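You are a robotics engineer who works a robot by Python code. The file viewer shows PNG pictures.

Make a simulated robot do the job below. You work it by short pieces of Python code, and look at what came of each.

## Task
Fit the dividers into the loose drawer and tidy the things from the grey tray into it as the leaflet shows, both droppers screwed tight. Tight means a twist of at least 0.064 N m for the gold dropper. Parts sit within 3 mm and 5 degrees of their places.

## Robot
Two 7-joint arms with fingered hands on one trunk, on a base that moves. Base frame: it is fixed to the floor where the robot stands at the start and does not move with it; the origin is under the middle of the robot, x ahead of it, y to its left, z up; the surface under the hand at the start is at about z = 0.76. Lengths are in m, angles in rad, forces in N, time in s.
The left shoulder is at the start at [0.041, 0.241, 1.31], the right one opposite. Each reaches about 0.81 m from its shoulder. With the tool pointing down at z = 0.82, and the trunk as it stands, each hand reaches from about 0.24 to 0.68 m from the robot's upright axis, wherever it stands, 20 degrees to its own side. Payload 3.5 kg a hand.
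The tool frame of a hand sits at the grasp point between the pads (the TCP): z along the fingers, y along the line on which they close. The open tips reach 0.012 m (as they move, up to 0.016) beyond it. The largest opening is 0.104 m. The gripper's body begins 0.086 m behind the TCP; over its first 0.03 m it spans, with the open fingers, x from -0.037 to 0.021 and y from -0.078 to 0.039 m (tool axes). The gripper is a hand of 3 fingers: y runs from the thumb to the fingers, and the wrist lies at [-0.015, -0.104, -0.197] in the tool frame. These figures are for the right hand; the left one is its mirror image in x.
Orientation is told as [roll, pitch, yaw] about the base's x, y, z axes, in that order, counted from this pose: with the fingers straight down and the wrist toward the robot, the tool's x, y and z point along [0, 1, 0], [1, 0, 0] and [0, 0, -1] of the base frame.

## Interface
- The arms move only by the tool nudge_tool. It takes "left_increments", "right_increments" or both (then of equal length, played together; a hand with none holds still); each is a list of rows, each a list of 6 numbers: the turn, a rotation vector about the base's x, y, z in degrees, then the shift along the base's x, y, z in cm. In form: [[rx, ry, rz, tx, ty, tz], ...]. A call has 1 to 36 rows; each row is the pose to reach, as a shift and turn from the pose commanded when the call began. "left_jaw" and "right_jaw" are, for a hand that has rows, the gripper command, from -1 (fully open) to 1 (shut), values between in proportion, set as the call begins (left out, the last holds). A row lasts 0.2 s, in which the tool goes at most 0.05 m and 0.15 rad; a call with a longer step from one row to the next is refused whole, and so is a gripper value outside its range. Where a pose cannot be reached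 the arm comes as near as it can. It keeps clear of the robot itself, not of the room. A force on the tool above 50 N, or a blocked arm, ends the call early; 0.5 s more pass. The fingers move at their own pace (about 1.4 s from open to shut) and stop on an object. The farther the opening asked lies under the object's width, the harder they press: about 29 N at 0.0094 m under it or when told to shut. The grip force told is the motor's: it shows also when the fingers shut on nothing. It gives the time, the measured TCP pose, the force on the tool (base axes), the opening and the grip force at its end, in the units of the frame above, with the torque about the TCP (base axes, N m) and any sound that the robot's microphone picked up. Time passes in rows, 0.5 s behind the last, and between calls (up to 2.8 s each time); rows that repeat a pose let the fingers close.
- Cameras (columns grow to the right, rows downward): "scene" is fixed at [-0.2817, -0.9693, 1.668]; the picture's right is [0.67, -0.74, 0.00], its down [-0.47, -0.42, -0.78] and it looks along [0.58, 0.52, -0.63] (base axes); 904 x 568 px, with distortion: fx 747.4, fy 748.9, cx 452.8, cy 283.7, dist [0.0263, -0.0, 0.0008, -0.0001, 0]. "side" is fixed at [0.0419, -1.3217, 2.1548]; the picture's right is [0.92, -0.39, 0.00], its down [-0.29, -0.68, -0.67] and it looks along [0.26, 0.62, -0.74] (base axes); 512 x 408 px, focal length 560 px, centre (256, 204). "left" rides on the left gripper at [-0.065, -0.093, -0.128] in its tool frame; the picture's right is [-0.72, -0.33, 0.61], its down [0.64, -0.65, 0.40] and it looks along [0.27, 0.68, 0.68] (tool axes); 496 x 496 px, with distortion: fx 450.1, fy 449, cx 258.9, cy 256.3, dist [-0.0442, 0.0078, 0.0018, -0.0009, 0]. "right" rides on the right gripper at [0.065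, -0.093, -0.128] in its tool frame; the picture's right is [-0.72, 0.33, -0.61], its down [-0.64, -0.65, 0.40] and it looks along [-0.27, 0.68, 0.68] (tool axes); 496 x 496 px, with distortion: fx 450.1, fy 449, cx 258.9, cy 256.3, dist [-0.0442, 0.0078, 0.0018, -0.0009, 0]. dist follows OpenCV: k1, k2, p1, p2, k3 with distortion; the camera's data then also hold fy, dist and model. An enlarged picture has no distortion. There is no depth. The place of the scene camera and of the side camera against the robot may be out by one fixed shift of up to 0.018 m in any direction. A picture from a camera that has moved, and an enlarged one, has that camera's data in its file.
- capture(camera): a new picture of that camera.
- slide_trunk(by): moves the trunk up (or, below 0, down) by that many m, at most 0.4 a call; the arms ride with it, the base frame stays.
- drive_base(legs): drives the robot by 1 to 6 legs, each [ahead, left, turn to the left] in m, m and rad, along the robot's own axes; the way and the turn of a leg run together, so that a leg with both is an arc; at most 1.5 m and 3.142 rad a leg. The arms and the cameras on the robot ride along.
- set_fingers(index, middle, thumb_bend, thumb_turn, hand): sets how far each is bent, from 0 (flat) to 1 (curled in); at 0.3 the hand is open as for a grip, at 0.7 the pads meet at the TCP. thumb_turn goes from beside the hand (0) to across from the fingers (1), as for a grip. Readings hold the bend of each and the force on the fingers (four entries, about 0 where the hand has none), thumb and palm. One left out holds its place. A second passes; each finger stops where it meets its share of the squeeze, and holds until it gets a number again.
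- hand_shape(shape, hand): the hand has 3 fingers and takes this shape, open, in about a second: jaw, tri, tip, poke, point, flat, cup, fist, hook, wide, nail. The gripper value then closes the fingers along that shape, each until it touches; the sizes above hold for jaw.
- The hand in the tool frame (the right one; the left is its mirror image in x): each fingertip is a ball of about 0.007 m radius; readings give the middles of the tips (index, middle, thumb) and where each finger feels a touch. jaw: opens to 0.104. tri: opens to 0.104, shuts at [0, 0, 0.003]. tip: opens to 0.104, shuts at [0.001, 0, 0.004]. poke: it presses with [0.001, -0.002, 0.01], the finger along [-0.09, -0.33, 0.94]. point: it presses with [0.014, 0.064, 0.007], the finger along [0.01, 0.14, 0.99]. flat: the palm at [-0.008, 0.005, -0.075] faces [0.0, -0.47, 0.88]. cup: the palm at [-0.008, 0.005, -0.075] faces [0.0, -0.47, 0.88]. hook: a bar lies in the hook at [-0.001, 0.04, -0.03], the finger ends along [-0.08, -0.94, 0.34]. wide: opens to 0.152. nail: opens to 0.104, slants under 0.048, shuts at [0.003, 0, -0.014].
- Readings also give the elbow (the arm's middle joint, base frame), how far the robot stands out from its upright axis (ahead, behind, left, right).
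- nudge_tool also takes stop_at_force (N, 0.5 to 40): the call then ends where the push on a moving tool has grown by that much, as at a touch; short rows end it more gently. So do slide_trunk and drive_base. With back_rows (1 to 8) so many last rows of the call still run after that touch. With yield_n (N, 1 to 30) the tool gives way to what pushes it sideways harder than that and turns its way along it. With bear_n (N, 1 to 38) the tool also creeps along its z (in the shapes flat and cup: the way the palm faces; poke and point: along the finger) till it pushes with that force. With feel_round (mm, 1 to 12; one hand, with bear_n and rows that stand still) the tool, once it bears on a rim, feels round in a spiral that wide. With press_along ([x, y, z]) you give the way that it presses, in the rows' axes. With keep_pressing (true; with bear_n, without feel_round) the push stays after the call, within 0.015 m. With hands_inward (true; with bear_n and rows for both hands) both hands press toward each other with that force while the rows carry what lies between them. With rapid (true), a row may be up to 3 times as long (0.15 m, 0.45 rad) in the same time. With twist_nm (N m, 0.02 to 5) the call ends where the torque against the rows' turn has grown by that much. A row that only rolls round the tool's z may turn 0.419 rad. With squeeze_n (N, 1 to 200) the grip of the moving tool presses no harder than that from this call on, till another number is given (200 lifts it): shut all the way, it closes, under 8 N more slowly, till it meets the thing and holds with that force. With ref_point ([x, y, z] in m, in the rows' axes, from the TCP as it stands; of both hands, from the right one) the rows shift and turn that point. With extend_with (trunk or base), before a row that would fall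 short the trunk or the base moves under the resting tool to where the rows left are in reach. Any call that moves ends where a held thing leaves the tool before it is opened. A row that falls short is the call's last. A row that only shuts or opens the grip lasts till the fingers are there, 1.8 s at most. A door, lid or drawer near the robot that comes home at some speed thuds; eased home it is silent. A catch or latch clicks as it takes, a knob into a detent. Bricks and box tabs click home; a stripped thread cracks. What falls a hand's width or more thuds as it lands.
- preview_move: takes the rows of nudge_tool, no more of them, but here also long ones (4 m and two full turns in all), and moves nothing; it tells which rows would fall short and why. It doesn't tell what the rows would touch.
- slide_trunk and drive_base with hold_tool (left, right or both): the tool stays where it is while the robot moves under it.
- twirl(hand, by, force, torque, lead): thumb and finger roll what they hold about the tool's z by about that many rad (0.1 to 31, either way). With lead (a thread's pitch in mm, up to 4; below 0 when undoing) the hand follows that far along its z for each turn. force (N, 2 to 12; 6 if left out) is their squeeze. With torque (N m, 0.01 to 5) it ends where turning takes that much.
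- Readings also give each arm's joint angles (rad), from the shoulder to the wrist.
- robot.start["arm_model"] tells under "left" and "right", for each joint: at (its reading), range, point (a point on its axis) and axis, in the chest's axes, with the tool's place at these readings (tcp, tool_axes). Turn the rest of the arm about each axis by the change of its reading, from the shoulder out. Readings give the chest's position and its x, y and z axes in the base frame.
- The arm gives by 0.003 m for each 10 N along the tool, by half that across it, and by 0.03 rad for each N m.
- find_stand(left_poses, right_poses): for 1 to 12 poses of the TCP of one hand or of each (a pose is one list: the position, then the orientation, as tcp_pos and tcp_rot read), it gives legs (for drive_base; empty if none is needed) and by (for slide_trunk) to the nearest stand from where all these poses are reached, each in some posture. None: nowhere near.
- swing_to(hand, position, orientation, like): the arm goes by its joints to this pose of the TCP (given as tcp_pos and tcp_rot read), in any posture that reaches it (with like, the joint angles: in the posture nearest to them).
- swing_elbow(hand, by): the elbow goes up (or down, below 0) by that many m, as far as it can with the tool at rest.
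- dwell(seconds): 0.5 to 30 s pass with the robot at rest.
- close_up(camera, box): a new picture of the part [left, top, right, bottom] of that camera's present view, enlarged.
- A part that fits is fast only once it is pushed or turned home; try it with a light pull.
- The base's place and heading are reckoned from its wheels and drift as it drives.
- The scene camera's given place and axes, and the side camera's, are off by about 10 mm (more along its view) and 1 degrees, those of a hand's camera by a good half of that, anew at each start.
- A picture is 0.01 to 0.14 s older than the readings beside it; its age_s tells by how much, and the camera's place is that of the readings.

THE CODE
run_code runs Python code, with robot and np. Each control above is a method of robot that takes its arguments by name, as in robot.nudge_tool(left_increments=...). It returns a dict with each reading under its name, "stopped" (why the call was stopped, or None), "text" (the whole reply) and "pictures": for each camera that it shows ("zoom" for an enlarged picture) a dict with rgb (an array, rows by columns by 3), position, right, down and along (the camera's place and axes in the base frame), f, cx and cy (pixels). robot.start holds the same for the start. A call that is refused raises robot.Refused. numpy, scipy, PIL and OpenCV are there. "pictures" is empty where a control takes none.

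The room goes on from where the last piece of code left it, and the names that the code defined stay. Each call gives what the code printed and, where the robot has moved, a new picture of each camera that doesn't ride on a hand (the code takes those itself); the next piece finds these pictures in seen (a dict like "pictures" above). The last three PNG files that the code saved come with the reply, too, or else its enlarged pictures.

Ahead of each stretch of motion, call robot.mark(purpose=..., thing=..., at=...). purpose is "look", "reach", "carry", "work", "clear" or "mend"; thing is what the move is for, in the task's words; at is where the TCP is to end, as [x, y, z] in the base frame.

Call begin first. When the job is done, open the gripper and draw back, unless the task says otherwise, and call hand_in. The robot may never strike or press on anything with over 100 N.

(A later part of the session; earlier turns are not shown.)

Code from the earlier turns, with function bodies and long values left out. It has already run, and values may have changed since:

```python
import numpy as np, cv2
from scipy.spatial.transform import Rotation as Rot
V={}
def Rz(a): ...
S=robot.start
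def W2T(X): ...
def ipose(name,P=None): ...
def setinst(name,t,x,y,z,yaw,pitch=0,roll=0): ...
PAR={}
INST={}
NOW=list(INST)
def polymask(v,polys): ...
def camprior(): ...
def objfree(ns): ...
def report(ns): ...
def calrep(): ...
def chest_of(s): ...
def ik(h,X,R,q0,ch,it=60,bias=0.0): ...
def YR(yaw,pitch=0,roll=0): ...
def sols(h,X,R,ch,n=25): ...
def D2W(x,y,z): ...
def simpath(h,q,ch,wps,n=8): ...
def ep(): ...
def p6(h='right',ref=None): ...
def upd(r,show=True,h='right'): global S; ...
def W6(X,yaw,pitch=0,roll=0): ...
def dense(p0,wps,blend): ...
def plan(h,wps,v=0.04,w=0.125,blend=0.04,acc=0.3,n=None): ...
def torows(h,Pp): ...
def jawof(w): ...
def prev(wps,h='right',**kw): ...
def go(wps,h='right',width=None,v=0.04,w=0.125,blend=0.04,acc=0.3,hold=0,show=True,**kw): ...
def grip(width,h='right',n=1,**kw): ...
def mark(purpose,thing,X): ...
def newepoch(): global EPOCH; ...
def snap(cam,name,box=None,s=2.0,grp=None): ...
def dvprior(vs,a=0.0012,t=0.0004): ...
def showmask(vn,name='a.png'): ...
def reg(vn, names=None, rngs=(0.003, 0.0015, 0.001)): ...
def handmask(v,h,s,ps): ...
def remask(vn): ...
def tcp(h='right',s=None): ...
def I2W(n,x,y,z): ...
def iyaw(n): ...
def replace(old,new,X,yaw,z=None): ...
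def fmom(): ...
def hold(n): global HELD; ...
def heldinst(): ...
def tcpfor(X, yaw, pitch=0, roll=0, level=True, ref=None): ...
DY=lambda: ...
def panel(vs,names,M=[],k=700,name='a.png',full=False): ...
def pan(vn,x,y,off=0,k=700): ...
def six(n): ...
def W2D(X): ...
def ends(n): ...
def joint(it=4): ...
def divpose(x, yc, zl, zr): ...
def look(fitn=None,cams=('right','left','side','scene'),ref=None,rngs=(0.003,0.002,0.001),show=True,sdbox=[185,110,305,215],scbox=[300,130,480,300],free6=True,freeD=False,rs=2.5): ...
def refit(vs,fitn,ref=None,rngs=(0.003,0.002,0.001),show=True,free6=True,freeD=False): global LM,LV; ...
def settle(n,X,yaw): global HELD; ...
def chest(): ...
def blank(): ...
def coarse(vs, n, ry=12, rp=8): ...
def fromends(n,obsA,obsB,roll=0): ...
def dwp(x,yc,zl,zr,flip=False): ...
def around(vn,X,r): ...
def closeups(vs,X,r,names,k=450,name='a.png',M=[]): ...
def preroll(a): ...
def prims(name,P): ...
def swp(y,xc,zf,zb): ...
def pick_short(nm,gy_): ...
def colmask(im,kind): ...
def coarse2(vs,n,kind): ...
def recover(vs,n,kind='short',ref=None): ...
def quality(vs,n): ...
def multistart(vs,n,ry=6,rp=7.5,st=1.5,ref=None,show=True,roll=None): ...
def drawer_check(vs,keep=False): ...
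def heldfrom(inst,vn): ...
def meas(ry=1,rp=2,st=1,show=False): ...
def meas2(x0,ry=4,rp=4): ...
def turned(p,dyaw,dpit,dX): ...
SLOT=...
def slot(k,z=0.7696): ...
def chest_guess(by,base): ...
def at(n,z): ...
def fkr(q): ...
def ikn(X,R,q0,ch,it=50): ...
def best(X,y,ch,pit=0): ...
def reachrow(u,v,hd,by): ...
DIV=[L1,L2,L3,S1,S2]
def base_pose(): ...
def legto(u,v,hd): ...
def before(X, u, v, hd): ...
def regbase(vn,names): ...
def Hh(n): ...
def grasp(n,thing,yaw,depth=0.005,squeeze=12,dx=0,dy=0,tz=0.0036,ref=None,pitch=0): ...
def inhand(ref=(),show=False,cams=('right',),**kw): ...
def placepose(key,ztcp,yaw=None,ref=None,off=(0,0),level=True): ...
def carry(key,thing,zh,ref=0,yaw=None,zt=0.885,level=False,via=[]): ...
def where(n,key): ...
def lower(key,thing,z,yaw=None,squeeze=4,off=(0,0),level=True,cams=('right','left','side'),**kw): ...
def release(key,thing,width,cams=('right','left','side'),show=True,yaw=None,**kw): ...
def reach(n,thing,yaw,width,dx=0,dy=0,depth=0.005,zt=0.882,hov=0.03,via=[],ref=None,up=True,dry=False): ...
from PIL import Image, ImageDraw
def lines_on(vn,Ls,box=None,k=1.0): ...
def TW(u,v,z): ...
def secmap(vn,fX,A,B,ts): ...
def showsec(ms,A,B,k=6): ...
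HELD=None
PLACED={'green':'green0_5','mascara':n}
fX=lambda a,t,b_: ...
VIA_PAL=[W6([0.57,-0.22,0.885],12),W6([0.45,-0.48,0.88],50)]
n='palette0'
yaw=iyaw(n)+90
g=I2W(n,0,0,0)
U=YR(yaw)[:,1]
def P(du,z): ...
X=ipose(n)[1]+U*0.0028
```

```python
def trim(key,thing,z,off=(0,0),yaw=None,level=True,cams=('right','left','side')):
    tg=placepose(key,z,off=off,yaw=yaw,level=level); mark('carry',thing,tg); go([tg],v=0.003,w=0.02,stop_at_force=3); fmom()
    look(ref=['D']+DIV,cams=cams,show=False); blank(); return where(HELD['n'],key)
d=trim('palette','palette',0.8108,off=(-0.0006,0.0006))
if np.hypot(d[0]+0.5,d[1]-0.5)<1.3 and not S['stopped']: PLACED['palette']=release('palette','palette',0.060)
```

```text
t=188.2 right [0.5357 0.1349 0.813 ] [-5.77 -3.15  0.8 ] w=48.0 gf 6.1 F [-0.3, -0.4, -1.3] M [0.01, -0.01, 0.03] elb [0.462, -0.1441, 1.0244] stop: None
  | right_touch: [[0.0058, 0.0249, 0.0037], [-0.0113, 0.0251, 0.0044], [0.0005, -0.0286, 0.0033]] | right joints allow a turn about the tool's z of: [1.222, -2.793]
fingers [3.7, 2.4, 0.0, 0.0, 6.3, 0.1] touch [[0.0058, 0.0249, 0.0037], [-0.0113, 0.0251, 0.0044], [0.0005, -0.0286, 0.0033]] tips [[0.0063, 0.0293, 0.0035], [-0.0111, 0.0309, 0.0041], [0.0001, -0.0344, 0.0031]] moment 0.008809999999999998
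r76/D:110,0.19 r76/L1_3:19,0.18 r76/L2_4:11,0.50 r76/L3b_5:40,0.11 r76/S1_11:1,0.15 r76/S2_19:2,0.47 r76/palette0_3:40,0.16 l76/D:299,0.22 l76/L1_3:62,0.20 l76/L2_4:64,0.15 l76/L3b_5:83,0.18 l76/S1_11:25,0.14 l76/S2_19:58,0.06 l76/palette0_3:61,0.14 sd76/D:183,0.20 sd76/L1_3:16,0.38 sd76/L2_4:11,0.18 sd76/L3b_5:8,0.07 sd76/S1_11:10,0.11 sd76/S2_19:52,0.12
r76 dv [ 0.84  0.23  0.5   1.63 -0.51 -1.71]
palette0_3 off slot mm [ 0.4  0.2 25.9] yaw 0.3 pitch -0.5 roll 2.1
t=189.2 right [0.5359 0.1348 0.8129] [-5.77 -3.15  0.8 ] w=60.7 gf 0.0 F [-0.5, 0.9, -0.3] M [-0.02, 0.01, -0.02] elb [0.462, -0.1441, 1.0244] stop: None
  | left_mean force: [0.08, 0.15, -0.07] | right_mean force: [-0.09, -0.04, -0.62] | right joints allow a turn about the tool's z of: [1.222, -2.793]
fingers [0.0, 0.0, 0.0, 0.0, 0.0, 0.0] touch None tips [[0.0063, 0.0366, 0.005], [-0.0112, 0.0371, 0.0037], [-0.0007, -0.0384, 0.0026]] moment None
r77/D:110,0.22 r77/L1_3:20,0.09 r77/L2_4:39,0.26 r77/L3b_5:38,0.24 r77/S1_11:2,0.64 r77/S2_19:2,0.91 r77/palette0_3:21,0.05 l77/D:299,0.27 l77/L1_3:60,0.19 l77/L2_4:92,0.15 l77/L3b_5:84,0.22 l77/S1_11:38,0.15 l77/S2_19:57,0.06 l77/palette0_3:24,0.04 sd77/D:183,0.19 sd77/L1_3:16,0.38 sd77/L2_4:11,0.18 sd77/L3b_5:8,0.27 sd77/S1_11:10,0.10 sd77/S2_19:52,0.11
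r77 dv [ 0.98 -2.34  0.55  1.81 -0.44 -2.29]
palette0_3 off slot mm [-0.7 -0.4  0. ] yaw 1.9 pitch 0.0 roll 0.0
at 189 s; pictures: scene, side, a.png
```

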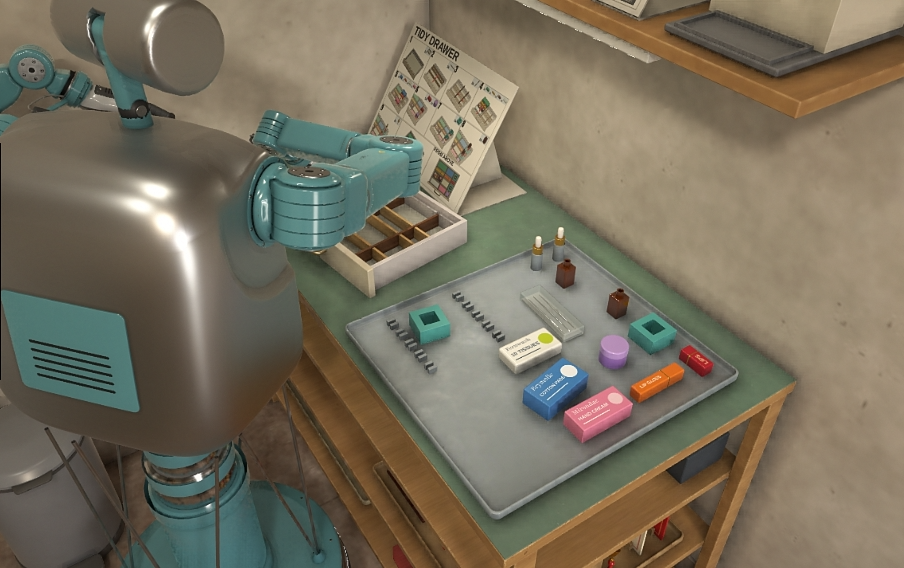

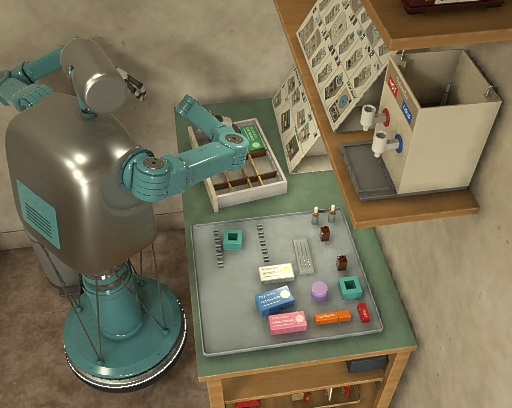

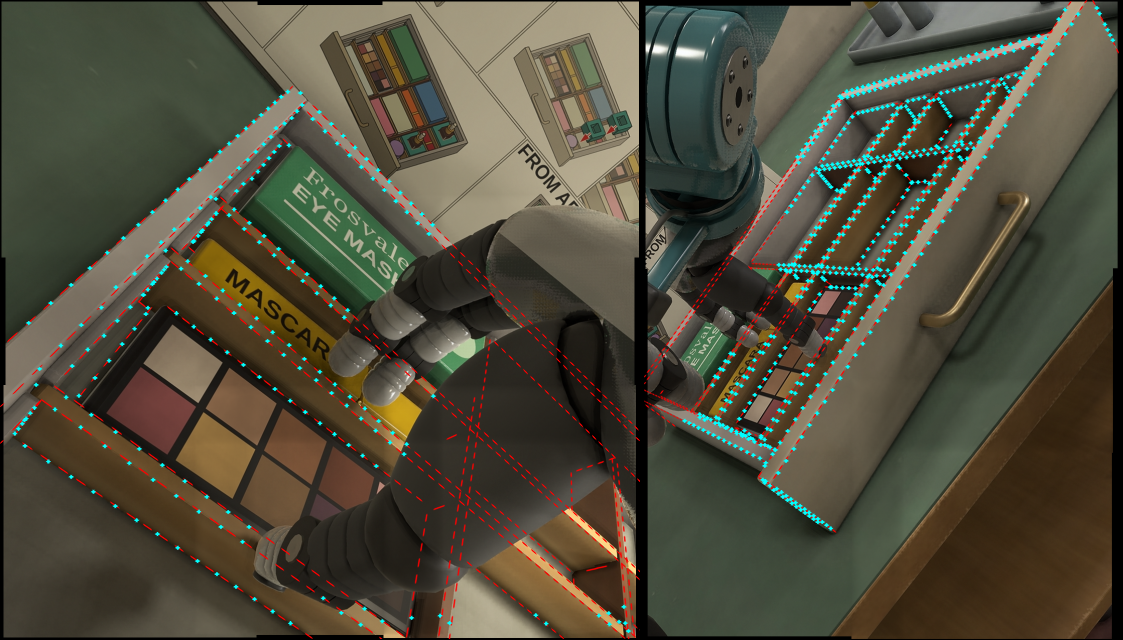

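```python
print({k:round(v*1000,1) for k,v in PAR.items() if k.startswith(INST['D']+'.')})
for t in set(INST[d] for d in DIV): print(t,{k:round(v*1000,1) for k,v in PAR.items() if k.startswith(t+'.')})
for d in DIV: print(d,np.round(W2D(ipose(d)[1])*1000,1))
print(SLOT)
for t in ['clear','pink','jar','teal','green','blue','tissue','gloss','lips']: print({k:round(v*1000,1) for k,v in PAR.items() if k.startswith(t+'.')})
```

```text
{'drawer.a': np.float64(117.5), 'drawer.b': np.float64(167.7), 'drawer.tw': np.float64(9.0), 'drawer.Hw': np.float64(54.3), 'drawer.tl': np.float64(4.2), 'drawer.Hl': np.float64(37.6), 'drawer.zf': 8.0, 'drawer.gw': np.float64(5.7), 'drawer.tf': np.float64(14.2), 'drawer.bf': np.float64(188.4), 'drawer.Hf': np.float64(64.6), 'drawer.gx1': np.float64(-57.1), 'drawer.gx2': np.float64(9.9), 'drawer.gx3': np.float64(48.9), 'drawer.gy1': np.float64(15.5), 'drawer.gy2': np.float64(-99.4)}
short {'short.L': np.float64(233.9), 'short.W': np.float64(5.2), 'short.H': np.float64(27.7), 'short.r': 0.3}
long {'long.L': np.float64(334.0), 'long.W': np.float64(5.2), 'long.H': np.float64(27.6), 'long.r': 0.3}
L1_3 [ 48.8   0.  769.6]
L2_4 [  9.9   0.  769.6]
L3b_5 [-56.6  -0.  769.6]
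S1_11 [ -0.6  15.8 769.4]
S2_19 [  0.2 -99.4 769.7]
{'green': (0, 0), 'mascara': (1, 0), 'palette': (2, 0), 'clear': (3, 0), 'blue': (0, 1), 'gloss': (1, 1), 'tissue': (2, 1), 'pink': (3, 1), 'lips': (1, 2), 'jar': (3, 2), 'tealA': (0, 2), 'tealB': (2, 2)}
{'clear.L': np.float64(134.2), 'clear.W': np.float64(45.3), 'clear.H': np.float64(17.9), 'clear.r': 1.0}
{'pink.L': np.float64(99.6), 'pink.W': np.float64(46.1), 'pink.H': np.float64(28.5), 'pink.r': 1.0}
{'jar.R': np.float64(23.3), 'jar.H': np.float64(37.3)}
{'teal.L': np.float64(55.7), 'teal.W': np.float64(55.9), 'teal.H': np.float64(31.3), 'teal.r': 0.3, 'teal.h': np.float64(29.5)}
{'green.L': np.float64(134.0), 'green.W': np.float64(53.4), 'green.H': np.float64(35.5), 'green.r': 1.0}
{'blue.L': np.float64(99.2), 'blue.W': np.float64(53.7), 'blue.H': np.float64(33.2), 'blue.r': 1.0}
{'tissue.L': np.float64(99.2), 'tissue.W': np.float64(51.6), 'tissue.H': np.float64(23.2), 'tissue.r': 4.0}
{'gloss.L': np.float64(99.4), 'gloss.W': np.float64(23.7), 'gloss.H': np.float64(19.9), 'gloss.r': 2.0}
{'lips.L': np.float64(53.2), 'lips.W': np.float64(22.0), 'lips.H': np.float64(22.1), 'lips.r': 2.0}
at 189 s; pictures: none, as the robot has not moved
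```

```python
n='clear0'; yaw=iyaw(n)+180; print(yaw)
g=I2W(n,0,0,0)
sl=slot('clear')
wps=[np.r_[p6()[:2],0.865,p6()[3:]],W6([0.57,-0.2,0.88],30),W6([g[0],g[1],0.86],yaw),W6([g[0],g[1],0.815],yaw)]
prev(wps)
prev(wps+[W6([g[0],g[1],0.77],yaw)])
print(best(np.r_[sl[:2],0.815],84,chest()), best(np.r_[g[:2],0.77],73,chest()))
for yy in (0.1,0.0,-0.1,-0.2,-0.3): print(yy,[np.round(best(np.array([xx,yy,0.87]),80,chest()),2) for xx in (0.48,0.54,0.6)])
```

```text
73.18727141833855
20 rows: every row is in reach | right fingertips at the last pose, as now bent (base frame): [[0.587, -0.373, 0.811], [0.604, -0.378, 0.811], [0.571, -0.447, 0.812]]
21 rows: every row is in reach | right fingertips at the last pose, as now bent (base frame): [[0.587, -0.373, 0.766], [0.604, -0.378, 0.766], [0.571, -0.447, 0.767]]
(np.float64(0.8048142223670549), array([ 1.5056,  0.4555, -1.571 ,  1.7085,  1.1146, -0.8663,  0.333 ]), array([ 0.4891, -0.2395,  1.0428])) (np.float64(0.34365428948941856), array([ 1.1998,  1.6617, -1.5938,  1.4477,  2.5187, -0.825 , -1.5926]), array([ 0.3304, -0.5354,  1.1174]))
Traceback (most recent call last):
  File "code122", line 8, in <module>
    for yy in (0.1,0.0,-0.1,-0.2,-0.3): print(yy,[np.round(best(np.array([xx,yy,0.87]),80,chest()),2) for xx in (0.48,0.54,0.6)])
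                                                  ~~~~~~~~^^^^^^^^^^^^^^^^^^^^^^^^^^^^^^^^^^^^^^^^^^^
ValueError: setting an array element with a sequence. The requested array has an inhomogeneous shape after 1 dimensions. The detected shape was (3,) + inhomogeneous part.
at 189 s; pictures: scene, side
```

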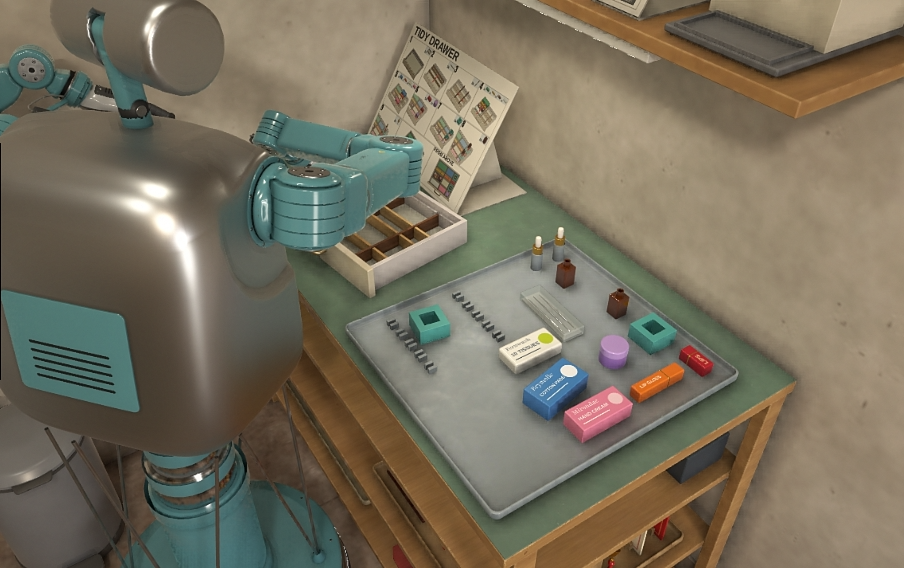

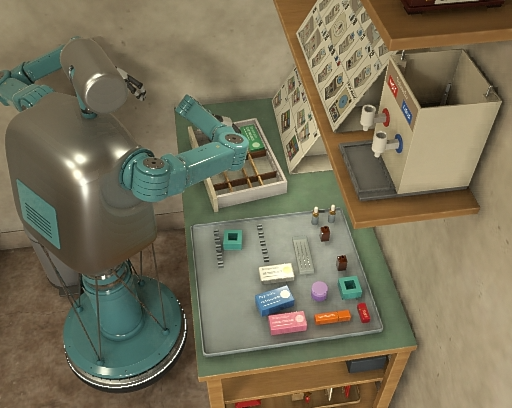

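```python
def prevlong(wps,h='right',step=0.12,ang=30):
    p0=p6(h); pts=[]; a=p0
    for b_ in wps:
        b_=np.array(b_,float); k=int(np.ceil(max(np.linalg.norm(b_[:3]-a[:3])/step,np.abs(b_[3:]-a[3:]).max()/ang,1e-6)))
        pts+=[a+(b_-a)*(i+1)/k for i in range(k)]; a=b_
    Rm=lambda p: Rot.from_euler('xyz',np.radians([p[5],p[4],p[3]]))
    e=PAR['ep%d.2'%V[LV[0]]['epoch']]; Q=Rz(-e)
    rows=[list(np.r_[np.degrees(Q@(Rm(p)*Rm(p0).inv()).as_rotvec()),Q@(p[:3]-p0[:3])*100].astype(float)) for p in pts]
    r=robot.preview_move(**{h+'_increments':rows}); print(len(rows),r['text'].split('\n')[0][:600]); return r
sl=slot('clear')
r=prevlong(wps+[W6([g[0],g[1],0.77],yaw),W6([g[0],g[1],0.87],yaw),W6([0.54,-0.15,0.88],78),W6([sl[0],sl[1],0.87],84),W6([sl[0],sl[1],0.81],84)])
```

```text
16 every row is in reach
at 189 s; pictures: scene, side
```

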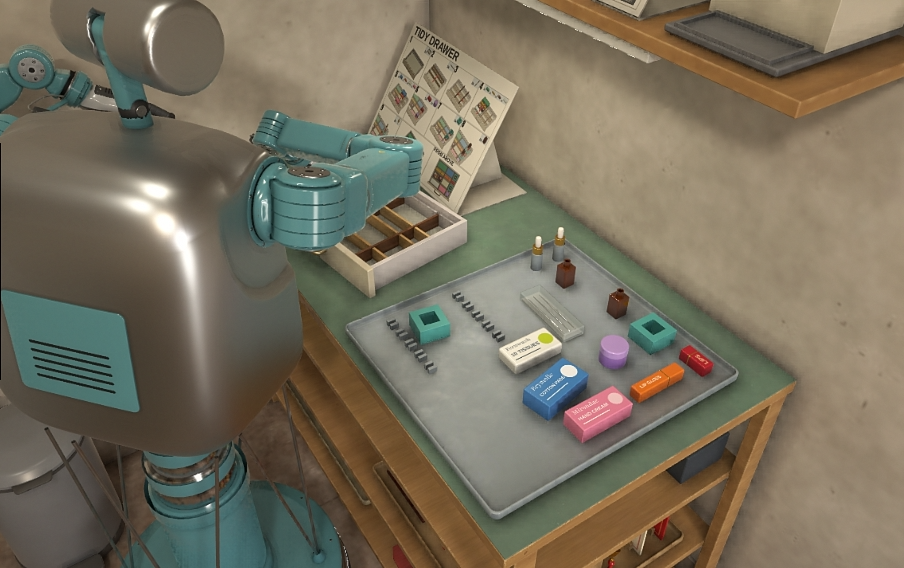

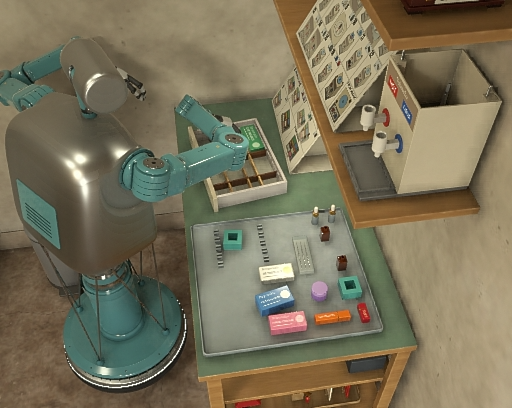

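```python
mark('reach','clear box',[g[0],g[1],0.812])
go([np.r_[p6()[:2],0.868,p6()[3:]],W6([0.57,-0.2,0.88],35),W6([g[0],g[1],0.86],yaw),W6([g[0],g[1],0.815],yaw)],v=[0.025,0.04,0.04,0.02],blend=0.03)
r=robot.hand_shape(shape='wide',hand='right'); upd(r); fmom()
o=ipose('clear0')[1].copy()
look(['clear0'],ref=['tissue0','jar0','botA0','tealA1'],cams=('right','side','scene'),free6=False,sdbox=[240,195,380,325],scbox=[440,220,680,420],show=True)
print((ipose('clear0')[1]-o)*1000,iyaw('clear0'),p6())
```

```text
t=193.7 right [ 0.5791 -0.4128  0.8139] [72.78  0.29  0.  ] w=60.9 gf 0.1 F [-0.9, 0.5, -0.1] M [-0.01, 0.0, 0.03] elb [0.3112, -0.5419, 1.1194] stop: None
  | right joints allow a turn about the tool's z of: [0.698, -2.094]
t=194.6 right [ 0.5792 -0.4126  0.8143] [72.78  0.29 -0.11] w=148.6 gf 0.1 F [-0.2, 0.5, 0.2] M [0.0, -0.03, 0.0] elb [0.3112, -0.5419, 1.1194] stop: None
fingers [0.0, 0.0, 0.0, 0.1, 0.0, 0.0] touch None tips [[0.006, 0.0807, -0.0136], [-0.0111, 0.0812, -0.0111], [-0.0012, -0.0823, -0.0135]] moment None
r78/tissue0:9,0.06 r78/botA0:5,0.21 r78/tealA1:5,0.08 r78/clear0:60,0.23 sd78/tissue0:29,0.09 sd78/jar0:30,0.23 sd78/clear0:31,0.31 sc78/tissue0:38,0.06 sc78/jar0:30,0.24 sc78/tealA1:14,0.12 sc78/clear0:38,0.28
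r78 dv [-1.24  0.31 -0.32 -0.29  0.36  0.42]
[0.1875 0.379  0.    ] -106.70619613661539 [ 0.5789 -0.4122  0.8147 72.7594  0.3598 -0.1189]
at 195 s; pictures: scene, side, a.png
```

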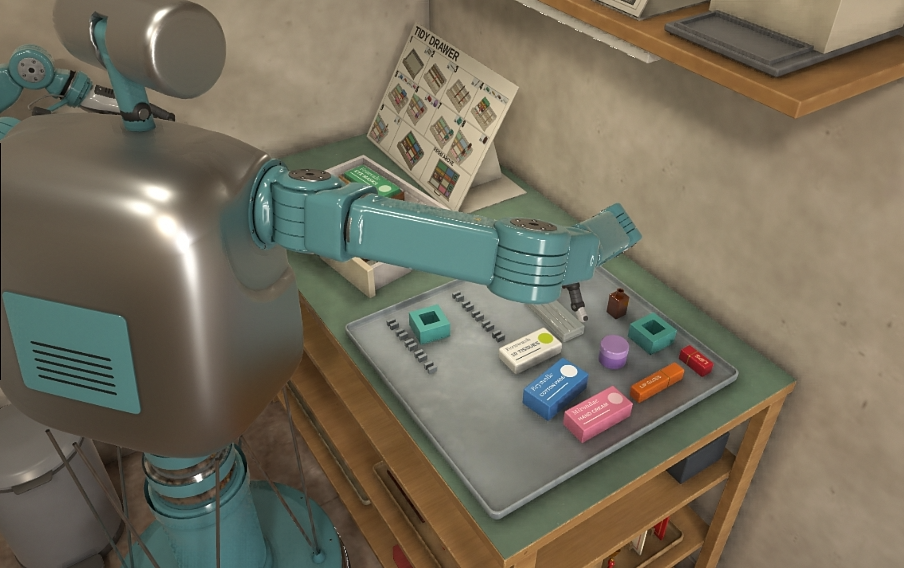

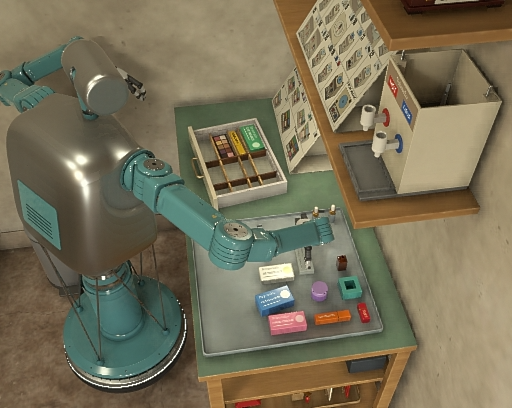

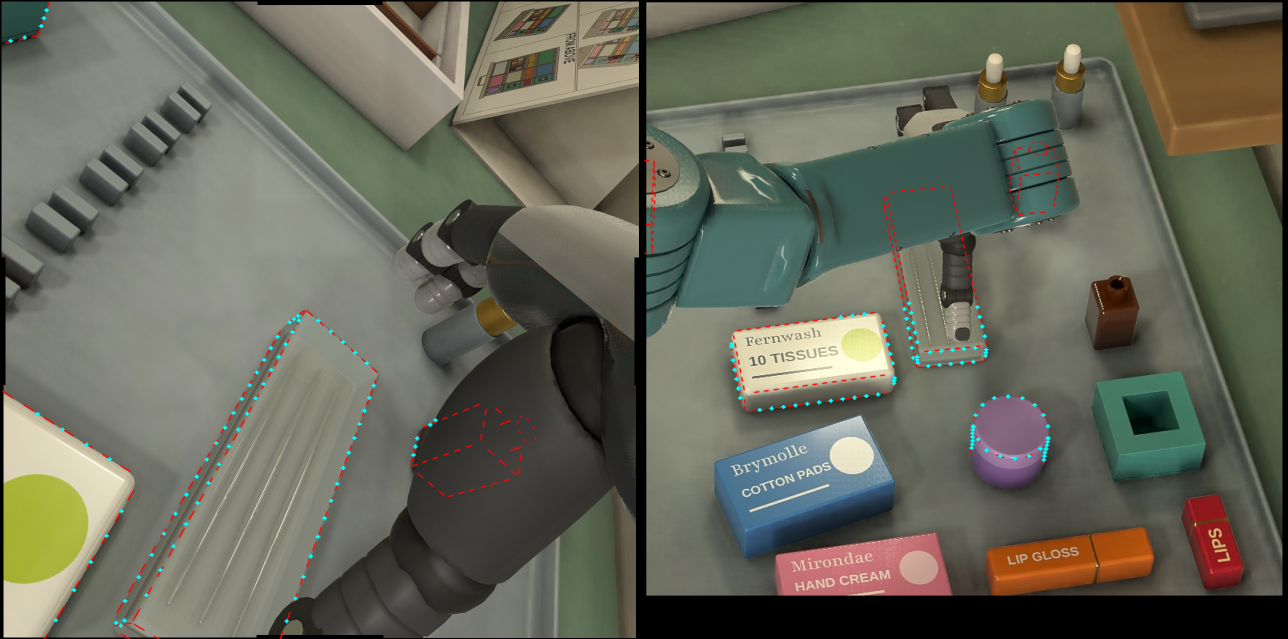

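```python
def tool_lines(vn,h='right'):
    X,R=tcp(); ft=np.array(S[h+'_fingertips']); Ls=[]
    for t in ft:
        Ls.append(([X+R@(t+np.array([0,0,-s])) for s in np.arange(0,0.05,0.002)],'red'))
        Ls.append(([X+R@(t+0.007*np.array([0,np.cos(a),np.sin(a)])) for a in np.arange(0,6.28,0.3)],'cyan'))
        Ls.append(([X+R@(t+np.array([0,-np.sign(t[1])*s*np.tan(np.radians(20)),-s])) for s in np.arange(0,0.05,0.002)],'yellow'))
    return Ls
snap('scene','t1',box=[545,265,615,335],s=8); snap('left','t2',box=[200,0,496,200],s=3)
a=lines_on('t1',tool_lines('t1'),None,1.2); b=lines_on('r78',tool_lines('r78'),[650,300,1100,750],1.5)
W=Image.new('RGB',(a.width+b.width,max(a.height,b.height))); W.paste(a,(0,0)); W.paste(b,(a.width,0)); W.save('a.png'); print(S['right_bend'])
```

```text
[0.15, 0.18, 0.0, 1.0]
at 195 s; pictures: a.png
```

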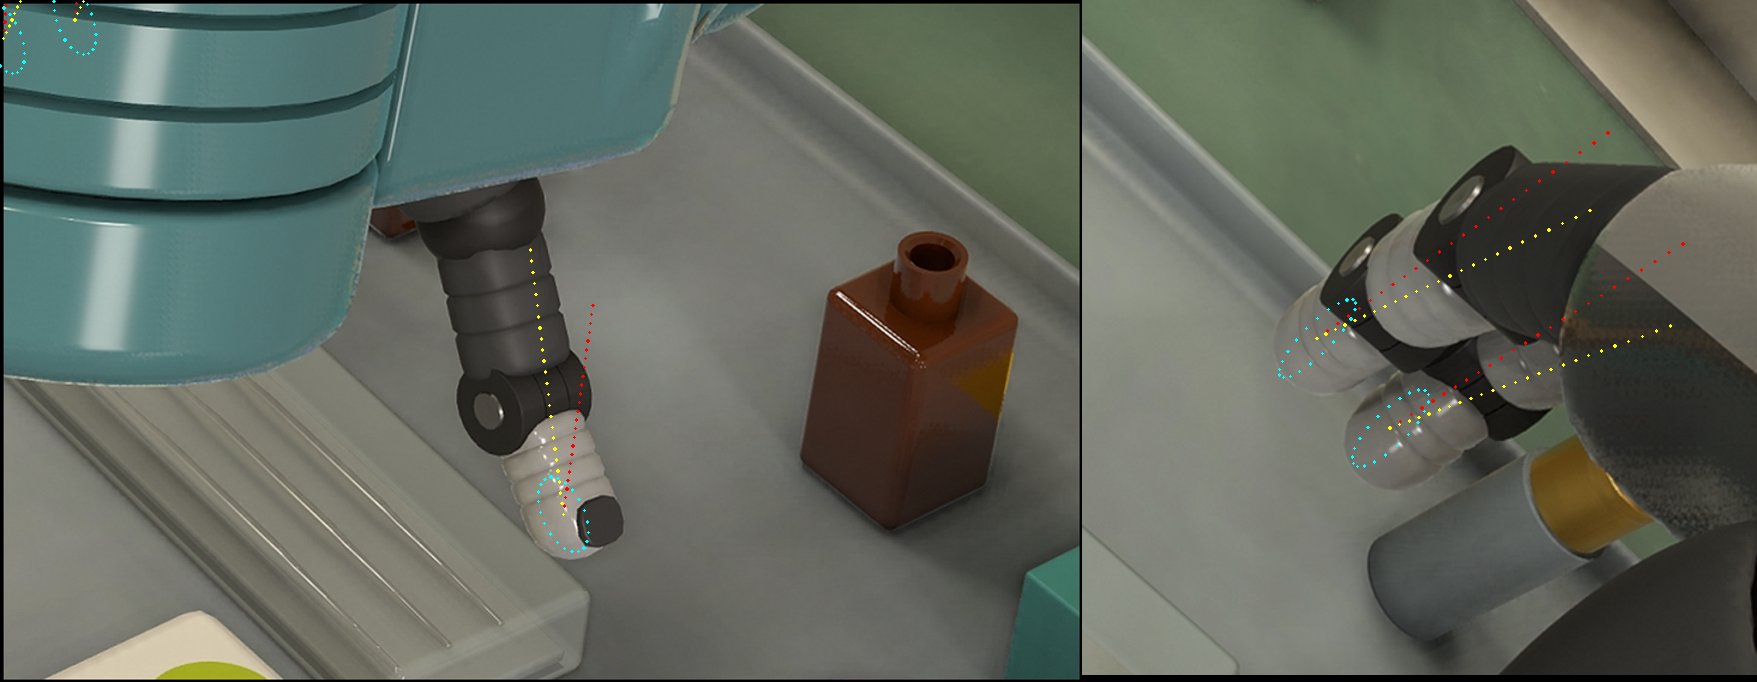

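```python
n='clear0'; yaw=iyaw(n)+180; g=I2W(n,0,0,0)+YR(yaw)@[0.001,0.0,0]
mark('reach','clear box',[g[0],g[1],0.773])
go([W6([g[0],g[1],0.790],yaw),W6([g[0],g[1],0.7735],yaw)],v=[0.012,0.006],blend=0.003,stop_at_force=3,right_jaw=1-2*0.144/0.152); fmom()
look(['clear0'],ref=['tissue0','jar0','botA0','tealA1'],cams=('right','side','scene'),free6=False,sdbox=[240,195,380,325],scbox=[440,220,680,420],show=True)
X,R=tcp(); Ro,to=ipose(n); print([np.round(Ro.T@(X+R@np.array(t)-to)*1000,1) for t in S['right_fingertips']],S['right_bend'])
```

```text
t=196.8 right [ 0.5837 -0.4145  0.7726] [73.35  0.06  0.29] w=144.8 gf 0.1 F [-0.4, 0.2, 0.1] M [-0.01, 0.01, 0.01] elb [0.3277, -0.5368, 1.1091] stop: None
  | right joints allow a turn about the tool's z of: [0.524, -2.094]
fingers [0.0, 0.0, 0.0, 0.1, 0.1, 0.0] touch None tips [[0.0064, 0.078, -0.0115], [-0.0118, 0.0797, -0.009], [0.0002, -0.0803, -0.0108]] moment None
r79/tissue0:10,0.02 r79/clear0:51,0.20 sd79/tissue0:24,0.12 sd79/jar0:30,0.22 sd79/clear0:17,0.43 sc79/tissue0:38,0.05 sc79/jar0:30,0.20 sc79/tealA1:14,0.12 sc79/clear0:27,0.29
r79 dv [ 0.47  1.23  1.04 -0.59 -0.41 -0.54]
[array([-76.5,  -4.9,  16.6]), array([-78.2,  13.3,  14. ]), array([81.8,  1.5, 16. ])] [0.18, 0.19, 0.0, 1.0]
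at 197 s; pictures: scene, side, a.png
```

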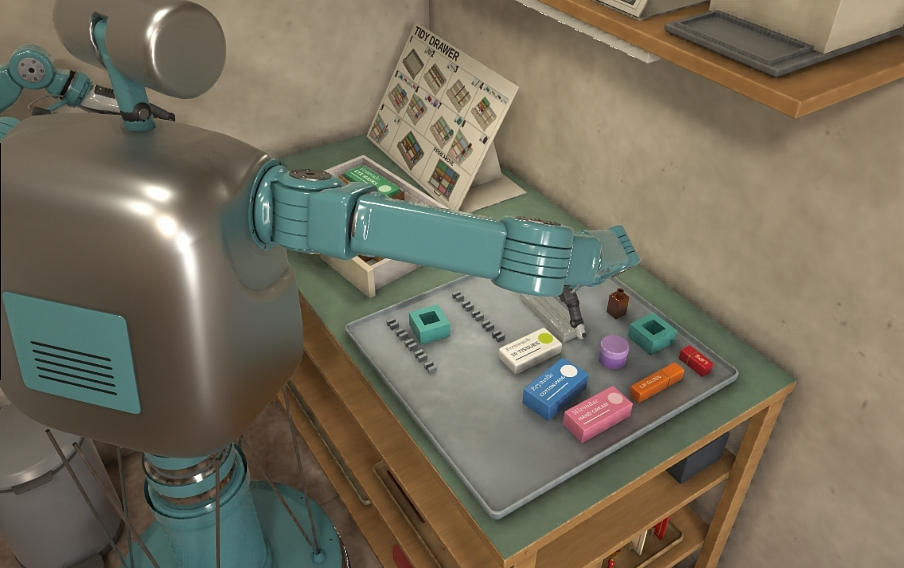

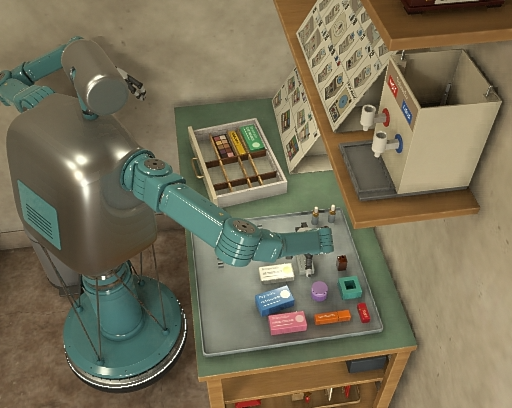

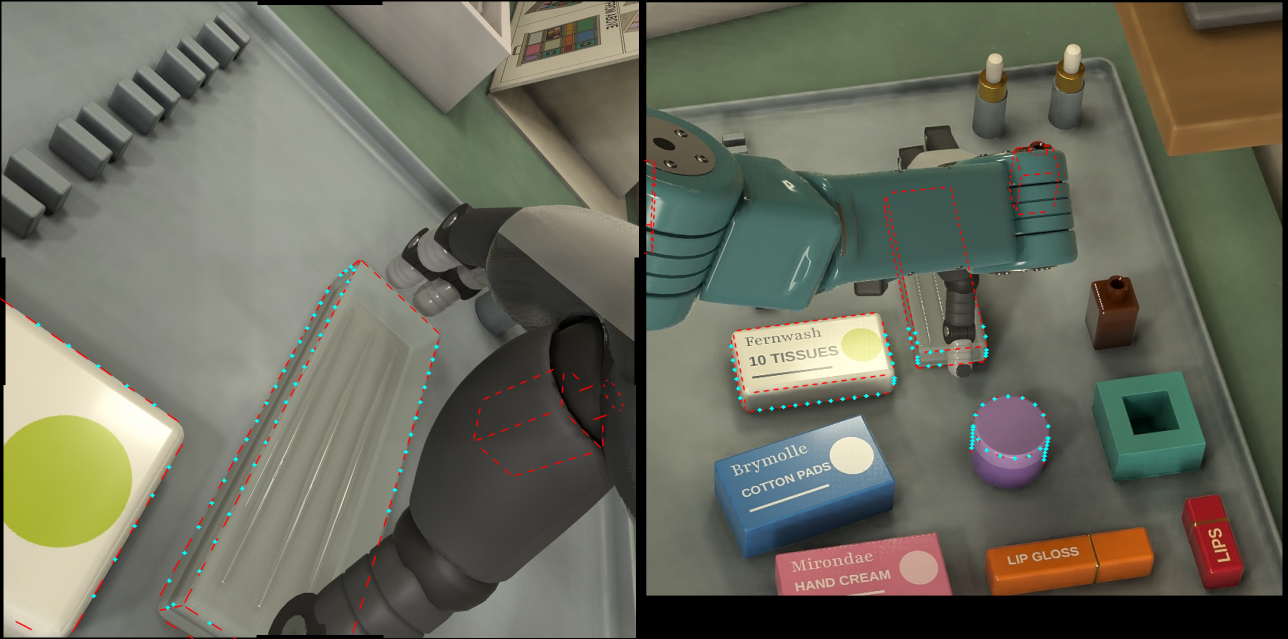

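```python
r=robot.nudge_tool(right_increments=[[0]*6]*2,right_jaw=1.0,squeeze_n=6); upd(r); fmom()
look(['clear0'],ref=['tissue0','jar0','botA0','tealA1'],cams=('right','side','scene'),free6=False,sdbox=[240,195,380,325],scbox=[440,220,680,420],show=True)
X,R=tcp(); Ro,to=ipose(n); print([np.round(Ro.T@(X+R@np.array(t)-to)*1000,1) for t in S['right_fingertips']],S['right_bend'])
print([None if t is None else np.round(Ro.T@(X+R@np.array(t)-to)*1000,1) for t in S['right_touch']])
```

```text
t=197.9 right [ 0.5836 -0.4147  0.773 ] [73.35  0.11  0.29] w=140.1 gf 5.9 F [-0.6, 0.5, 0.5] M [-0.08, 0.05, 0.01] elb [0.3283, -0.5369, 1.1075] stop: None
  | left_mean force: [0.07, -0.01, 0.0] | right_mean force: [-0.1, 0.11, 0.85] | right_touch: [[0.0056, 0.068, -0.0116], [-0.011, 0.0677, -0.006], [-0.0009, -0.0666, -0.0104]] | right joints allow a turn about the tool's z of: [0.524, -2.094]
fingers [2.8, 1.0, 0.1, 0.1, 3.8, 0.1] touch [[0.0056, 0.068, -0.0116], [-0.011, 0.0677, -0.006], [-0.0009, -0.0666, -0.0104]] tips [[0.006, 0.0736, -0.0082], [-0.0111, 0.0742, -0.0059], [-0.0005, -0.0763, -0.0094]] moment -0.0081
r80/tissue0:10,0.02 r80/clear0:52,0.21 sd80/tissue0:25,0.12 sd80/jar0:30,0.23 sd80/clear0:18,0.45 sc80/tissue0:38,0.05 sc80/jar0:30,0.20 sc80/tealA1:14,0.12 sc80/clear0:27,0.35
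r80 dv [ 0.54  1.61  1.   -0.16  1.1   0.49]
[array([-74. ,  -4.7,  14.7]), array([-74.6,  12.4,  12.3]), array([75.9,  2.2, 16.1])] [0.21, 0.22, 0.0, 1.0]
[array([-68.4,  -4.3,  18.1]), array([-68.1,  12.3,  12.4]), array([66.2,  2.6, 17.1])]
at 198 s; pictures: scene, side, a.png
```

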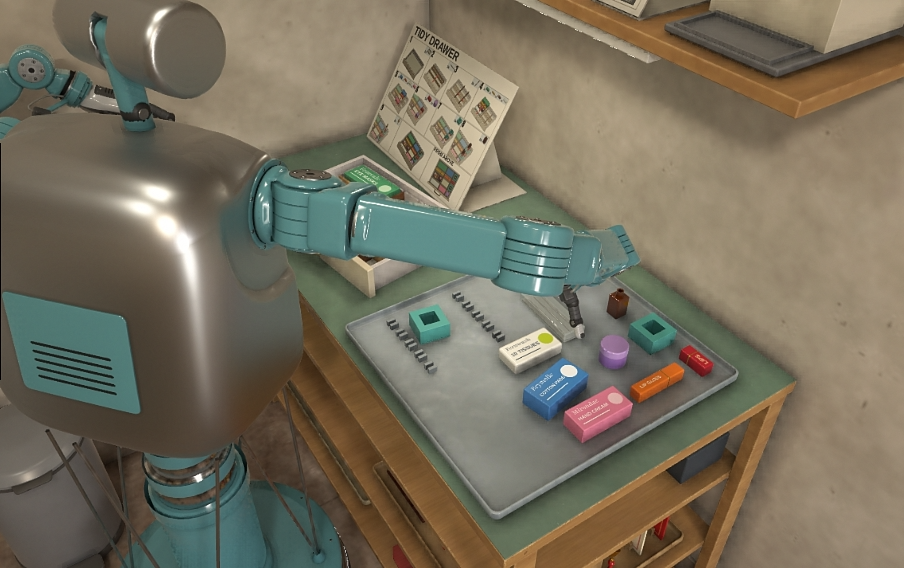

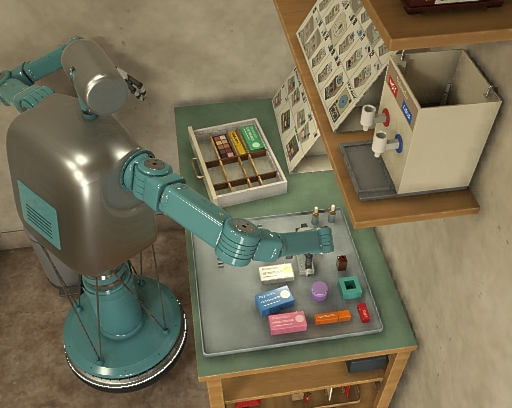

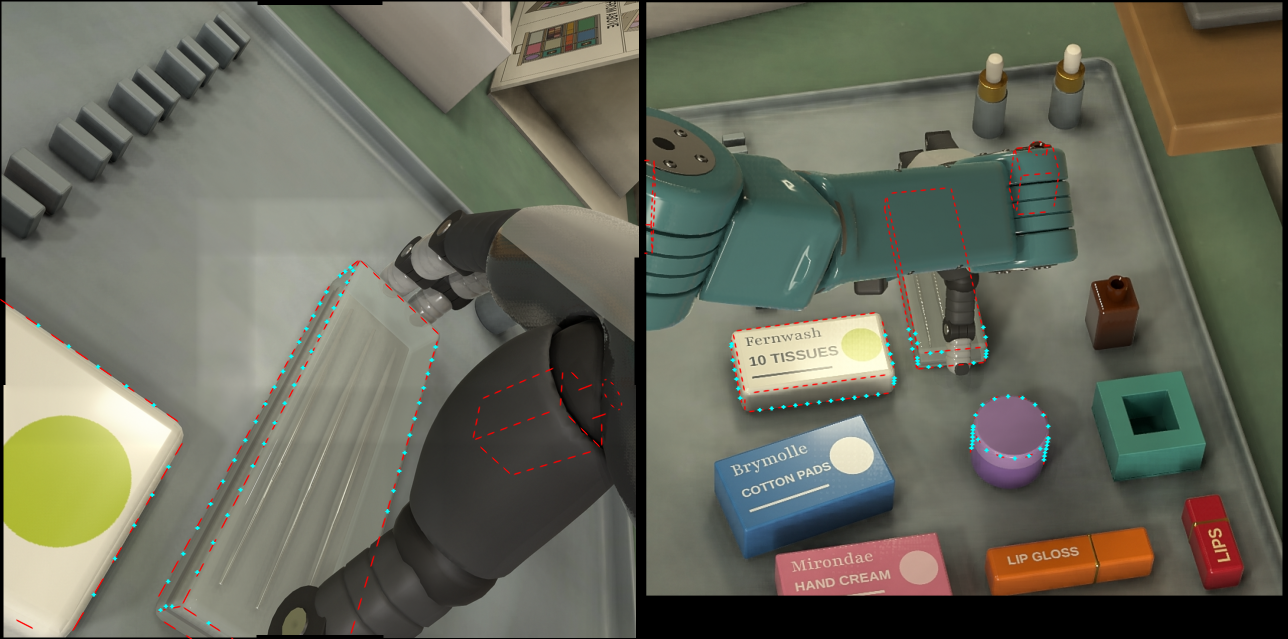

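```python
hold('clear0'); print(-HELD['R'].T@HELD['t'])
p=p6(); tg=p.copy(); tg[2]+=0.012; mark('carry','clear box',np.r_[slot('clear')[:2],0.82])
go([tg],v=0.006,hold=3); fmom()
look(ref=['tissue0','jar0','botA0','tealA1'],cams=('right','side','scene'),sdbox=[240,195,380,325],scbox=[440,220,680,420],show=True)
n=HELD['n']; print(-HELD['R'].T@HELD['t'],np.degrees([PAR[n+':pitch'],PAR[n+':roll']]))
```

```text
[-0.0004  0.0014  0.0066]
t=199.4 right [ 0.584  -0.4125  0.7869] [73.35  0.06  0.29] w=127.3 gf 0.0 F [-0.3, 0.1, 1.4] M [0.03, 0.01, 0.03] elb [0.3214, -0.5364, 1.1126] stop: stopped in row 6 (right hand): the held thing left the tool; the commanded pose is now the measured one
  | left_mean force: [-0.39, -0.24, -0.01] | right_mean force: [-0.12, 0.46, -0.48] | right_touch: [[0.0062, 0.0639, 0.0024], [-0.0103, 0.0636, 0.0018], [0.0002, -0.0714, 0.0022]] | right joints allow a turn about the tool's z of: [0.524, -2.094] | stopped in row 6 (right hand): the held thing left the tool; the commanded pose is now the measured one
fingers [0.2, 0.9, 0.0, 0.0, 0.3, 0.1] touch [[0.0062, 0.0639, 0.0024], [-0.0103, 0.0636, 0.0018], [0.0002, -0.0714, 0.0022]] tips [[0.0063, 0.0684, -0.0034], [-0.0109, 0.0697, -0.0025], [0.0003, -0.072, -0.0053]] moment 0.00809
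r81/tissue0:10,0.02 r81/clear0_1:29,0.11 sd81/tissue0:26,0.11 sd81/jar0:30,0.25 sd81/clear0_1:13,0.18 sc81/tissue0:38,0.05 sc81/jar0:30,0.21 sc81/tealA1:14,0.12 sc81/clear0_1:14,0.11
r81 dv [ 0.18 -0.24 -0.21 -1.23 -0.87 -1.18]
[-0.0034  0.0013  0.0023] [-1.1174 -0.7215]
at 199 s; pictures: scene, side, a.png
```

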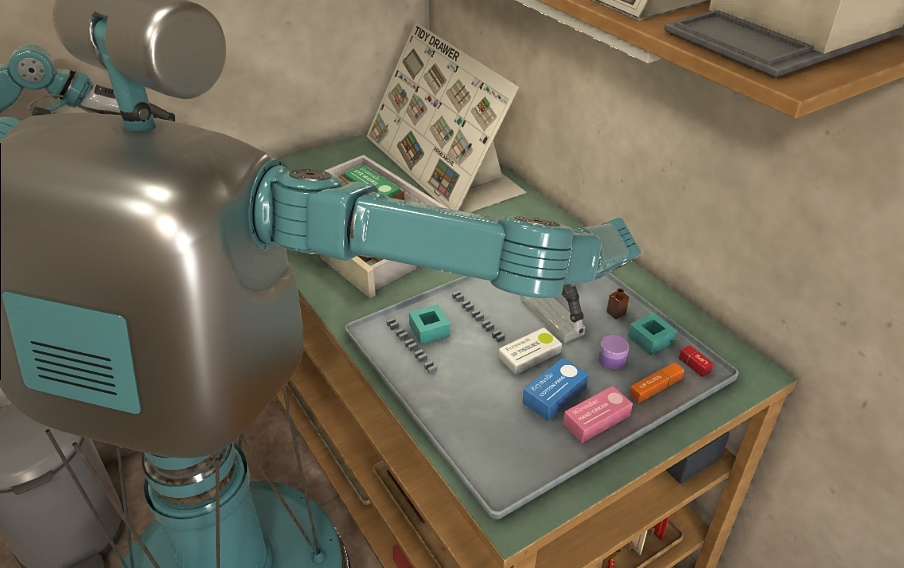

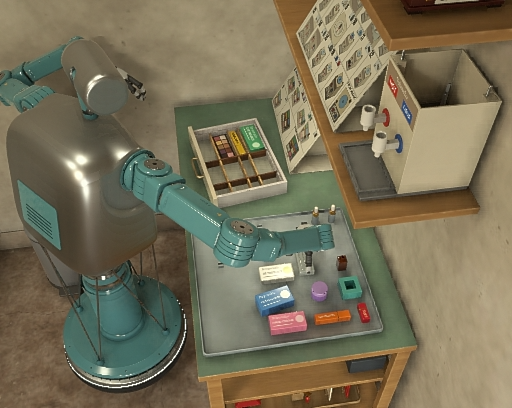

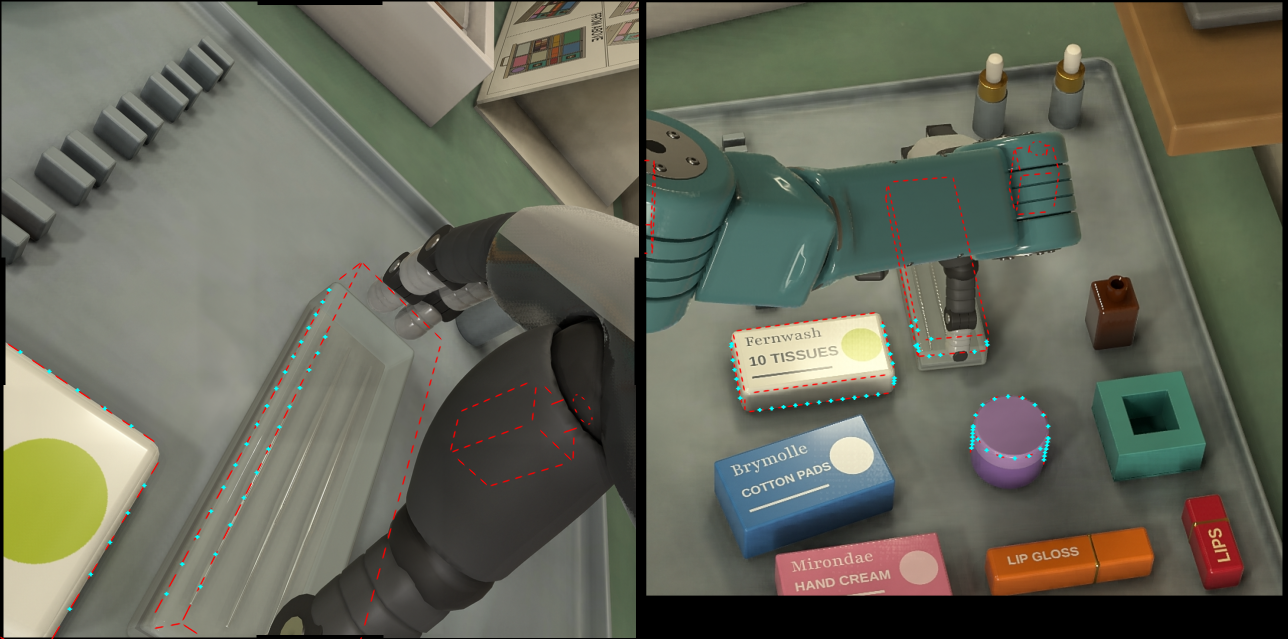

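```python
print(jawof(0.05),jawof(0.1),jawof(0))
HELD=None; NOW[NOW.index('clear0_1')]='clear0'
refit(LV,['clear0'],['tissue0','jar0','botA0','tealA1'],(0.003,0.002,0.001),False,False,False); print(W2T(ipose('clear0')[1]),iyaw('clear0'))
_jaw0=jawof; WMAX=[0.152]
def jawof(w): return float(np.clip(1-2*w/WMAX[0],-1,1)) if WMAX[0]!=0.104 else _jaw0(w)
n='clear0'; yaw=iyaw(n)+90; g=I2W(n,0,0,0)
p=p6(); up=p.copy(); up[2]=0.815
r=prevlong([up,W6([g[0],g[1],0.825],30),W6([g[0],g[1],0.815],yaw),W6([g[0],g[1],0.785],yaw)])
mark('mend','clear box',[g[0],g[1],0.785])
go([up],width=0.136,v=0.02)
go([W6([g[0],g[1],0.825],30),W6([g[0],g[1],0.812],yaw)],width=0.058,v=0.02,w=0.14,blend=0.01); fmom()
look(['clear0'],ref=['tissue0','jar0','botA0','tealA1','botB0'],cams=('right','side','scene'),free6=False,sdbox=[240,195,380,325],scbox=[440,220,680,420],show=True)
```

```text
0.038461538461538325 -0.9230769230769234 1.0
r81/tissue0:10,0.03 r81/clear0:52,0.20 sd81/tissue0:26,0.11 sd81/jar0:30,0.25 sd81/clear0:22,0.28 sc81/tissue0:38,0.05 sc81/jar0:30,0.21 sc81/tealA1:14,0.12 sc81/clear0:32,0.18
r81 dv [ 0.05  1.21  0.97 -1.47 -1.21 -0.35]
[0.35   0.3365 0.7669] -106.36046244825911
6 every row is in reach
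t=200.6 right [ 0.5833 -0.4131  0.8157] [73.35  0.06  0.29] w=137.7 gf 0.1 F [0.3, -0.2, -0.7] M [0.02, 0.0, 0.01] elb [0.3125, -0.5407, 1.1163] stop: None
  | right joints allow a turn about the tool's z of: [0.698, -2.094]
t=203.9 right [ 0.5825 -0.4127  0.8127] [-16.32  -0.06   0.17] w=58.2 gf 0.0 F [0.7, 0.3, 0.1] M [-0.03, 0.0, -0.02] elb [0.2836, -0.5489, 1.1438] stop: None
  | right joints allow a turn about the tool's z of: [2.094, -0.524]
fingers [0.1, 0.0, 0.1, 0.0, 0.0, 0.0] touch None tips [[0.0062, 0.0358, 0.0039], [-0.0112, 0.0356, 0.0037], [-0.0001, -0.0368, 0.0026]] moment None
r82/botA0:49,0.35 r82/clear0:55,0.14 sd82/tissue0:38,0.08 sd82/jar0:29,0.16 sd82/botA0:42,0.24 sd82/botB0:53,0.44 sd82/clear0:57,0.40 sc82/tissue0:38,0.06 sc82/jar0:30,0.17 sc82/tealA1:14,0.12 sc82/botB0:59,0.23 sc82/clear0:42,0.28
r82 dv [ 1.76 -0.57 -0.78  0.34 -1.73 -0.68]
at 204 s; pictures: scene, side, a.png
```

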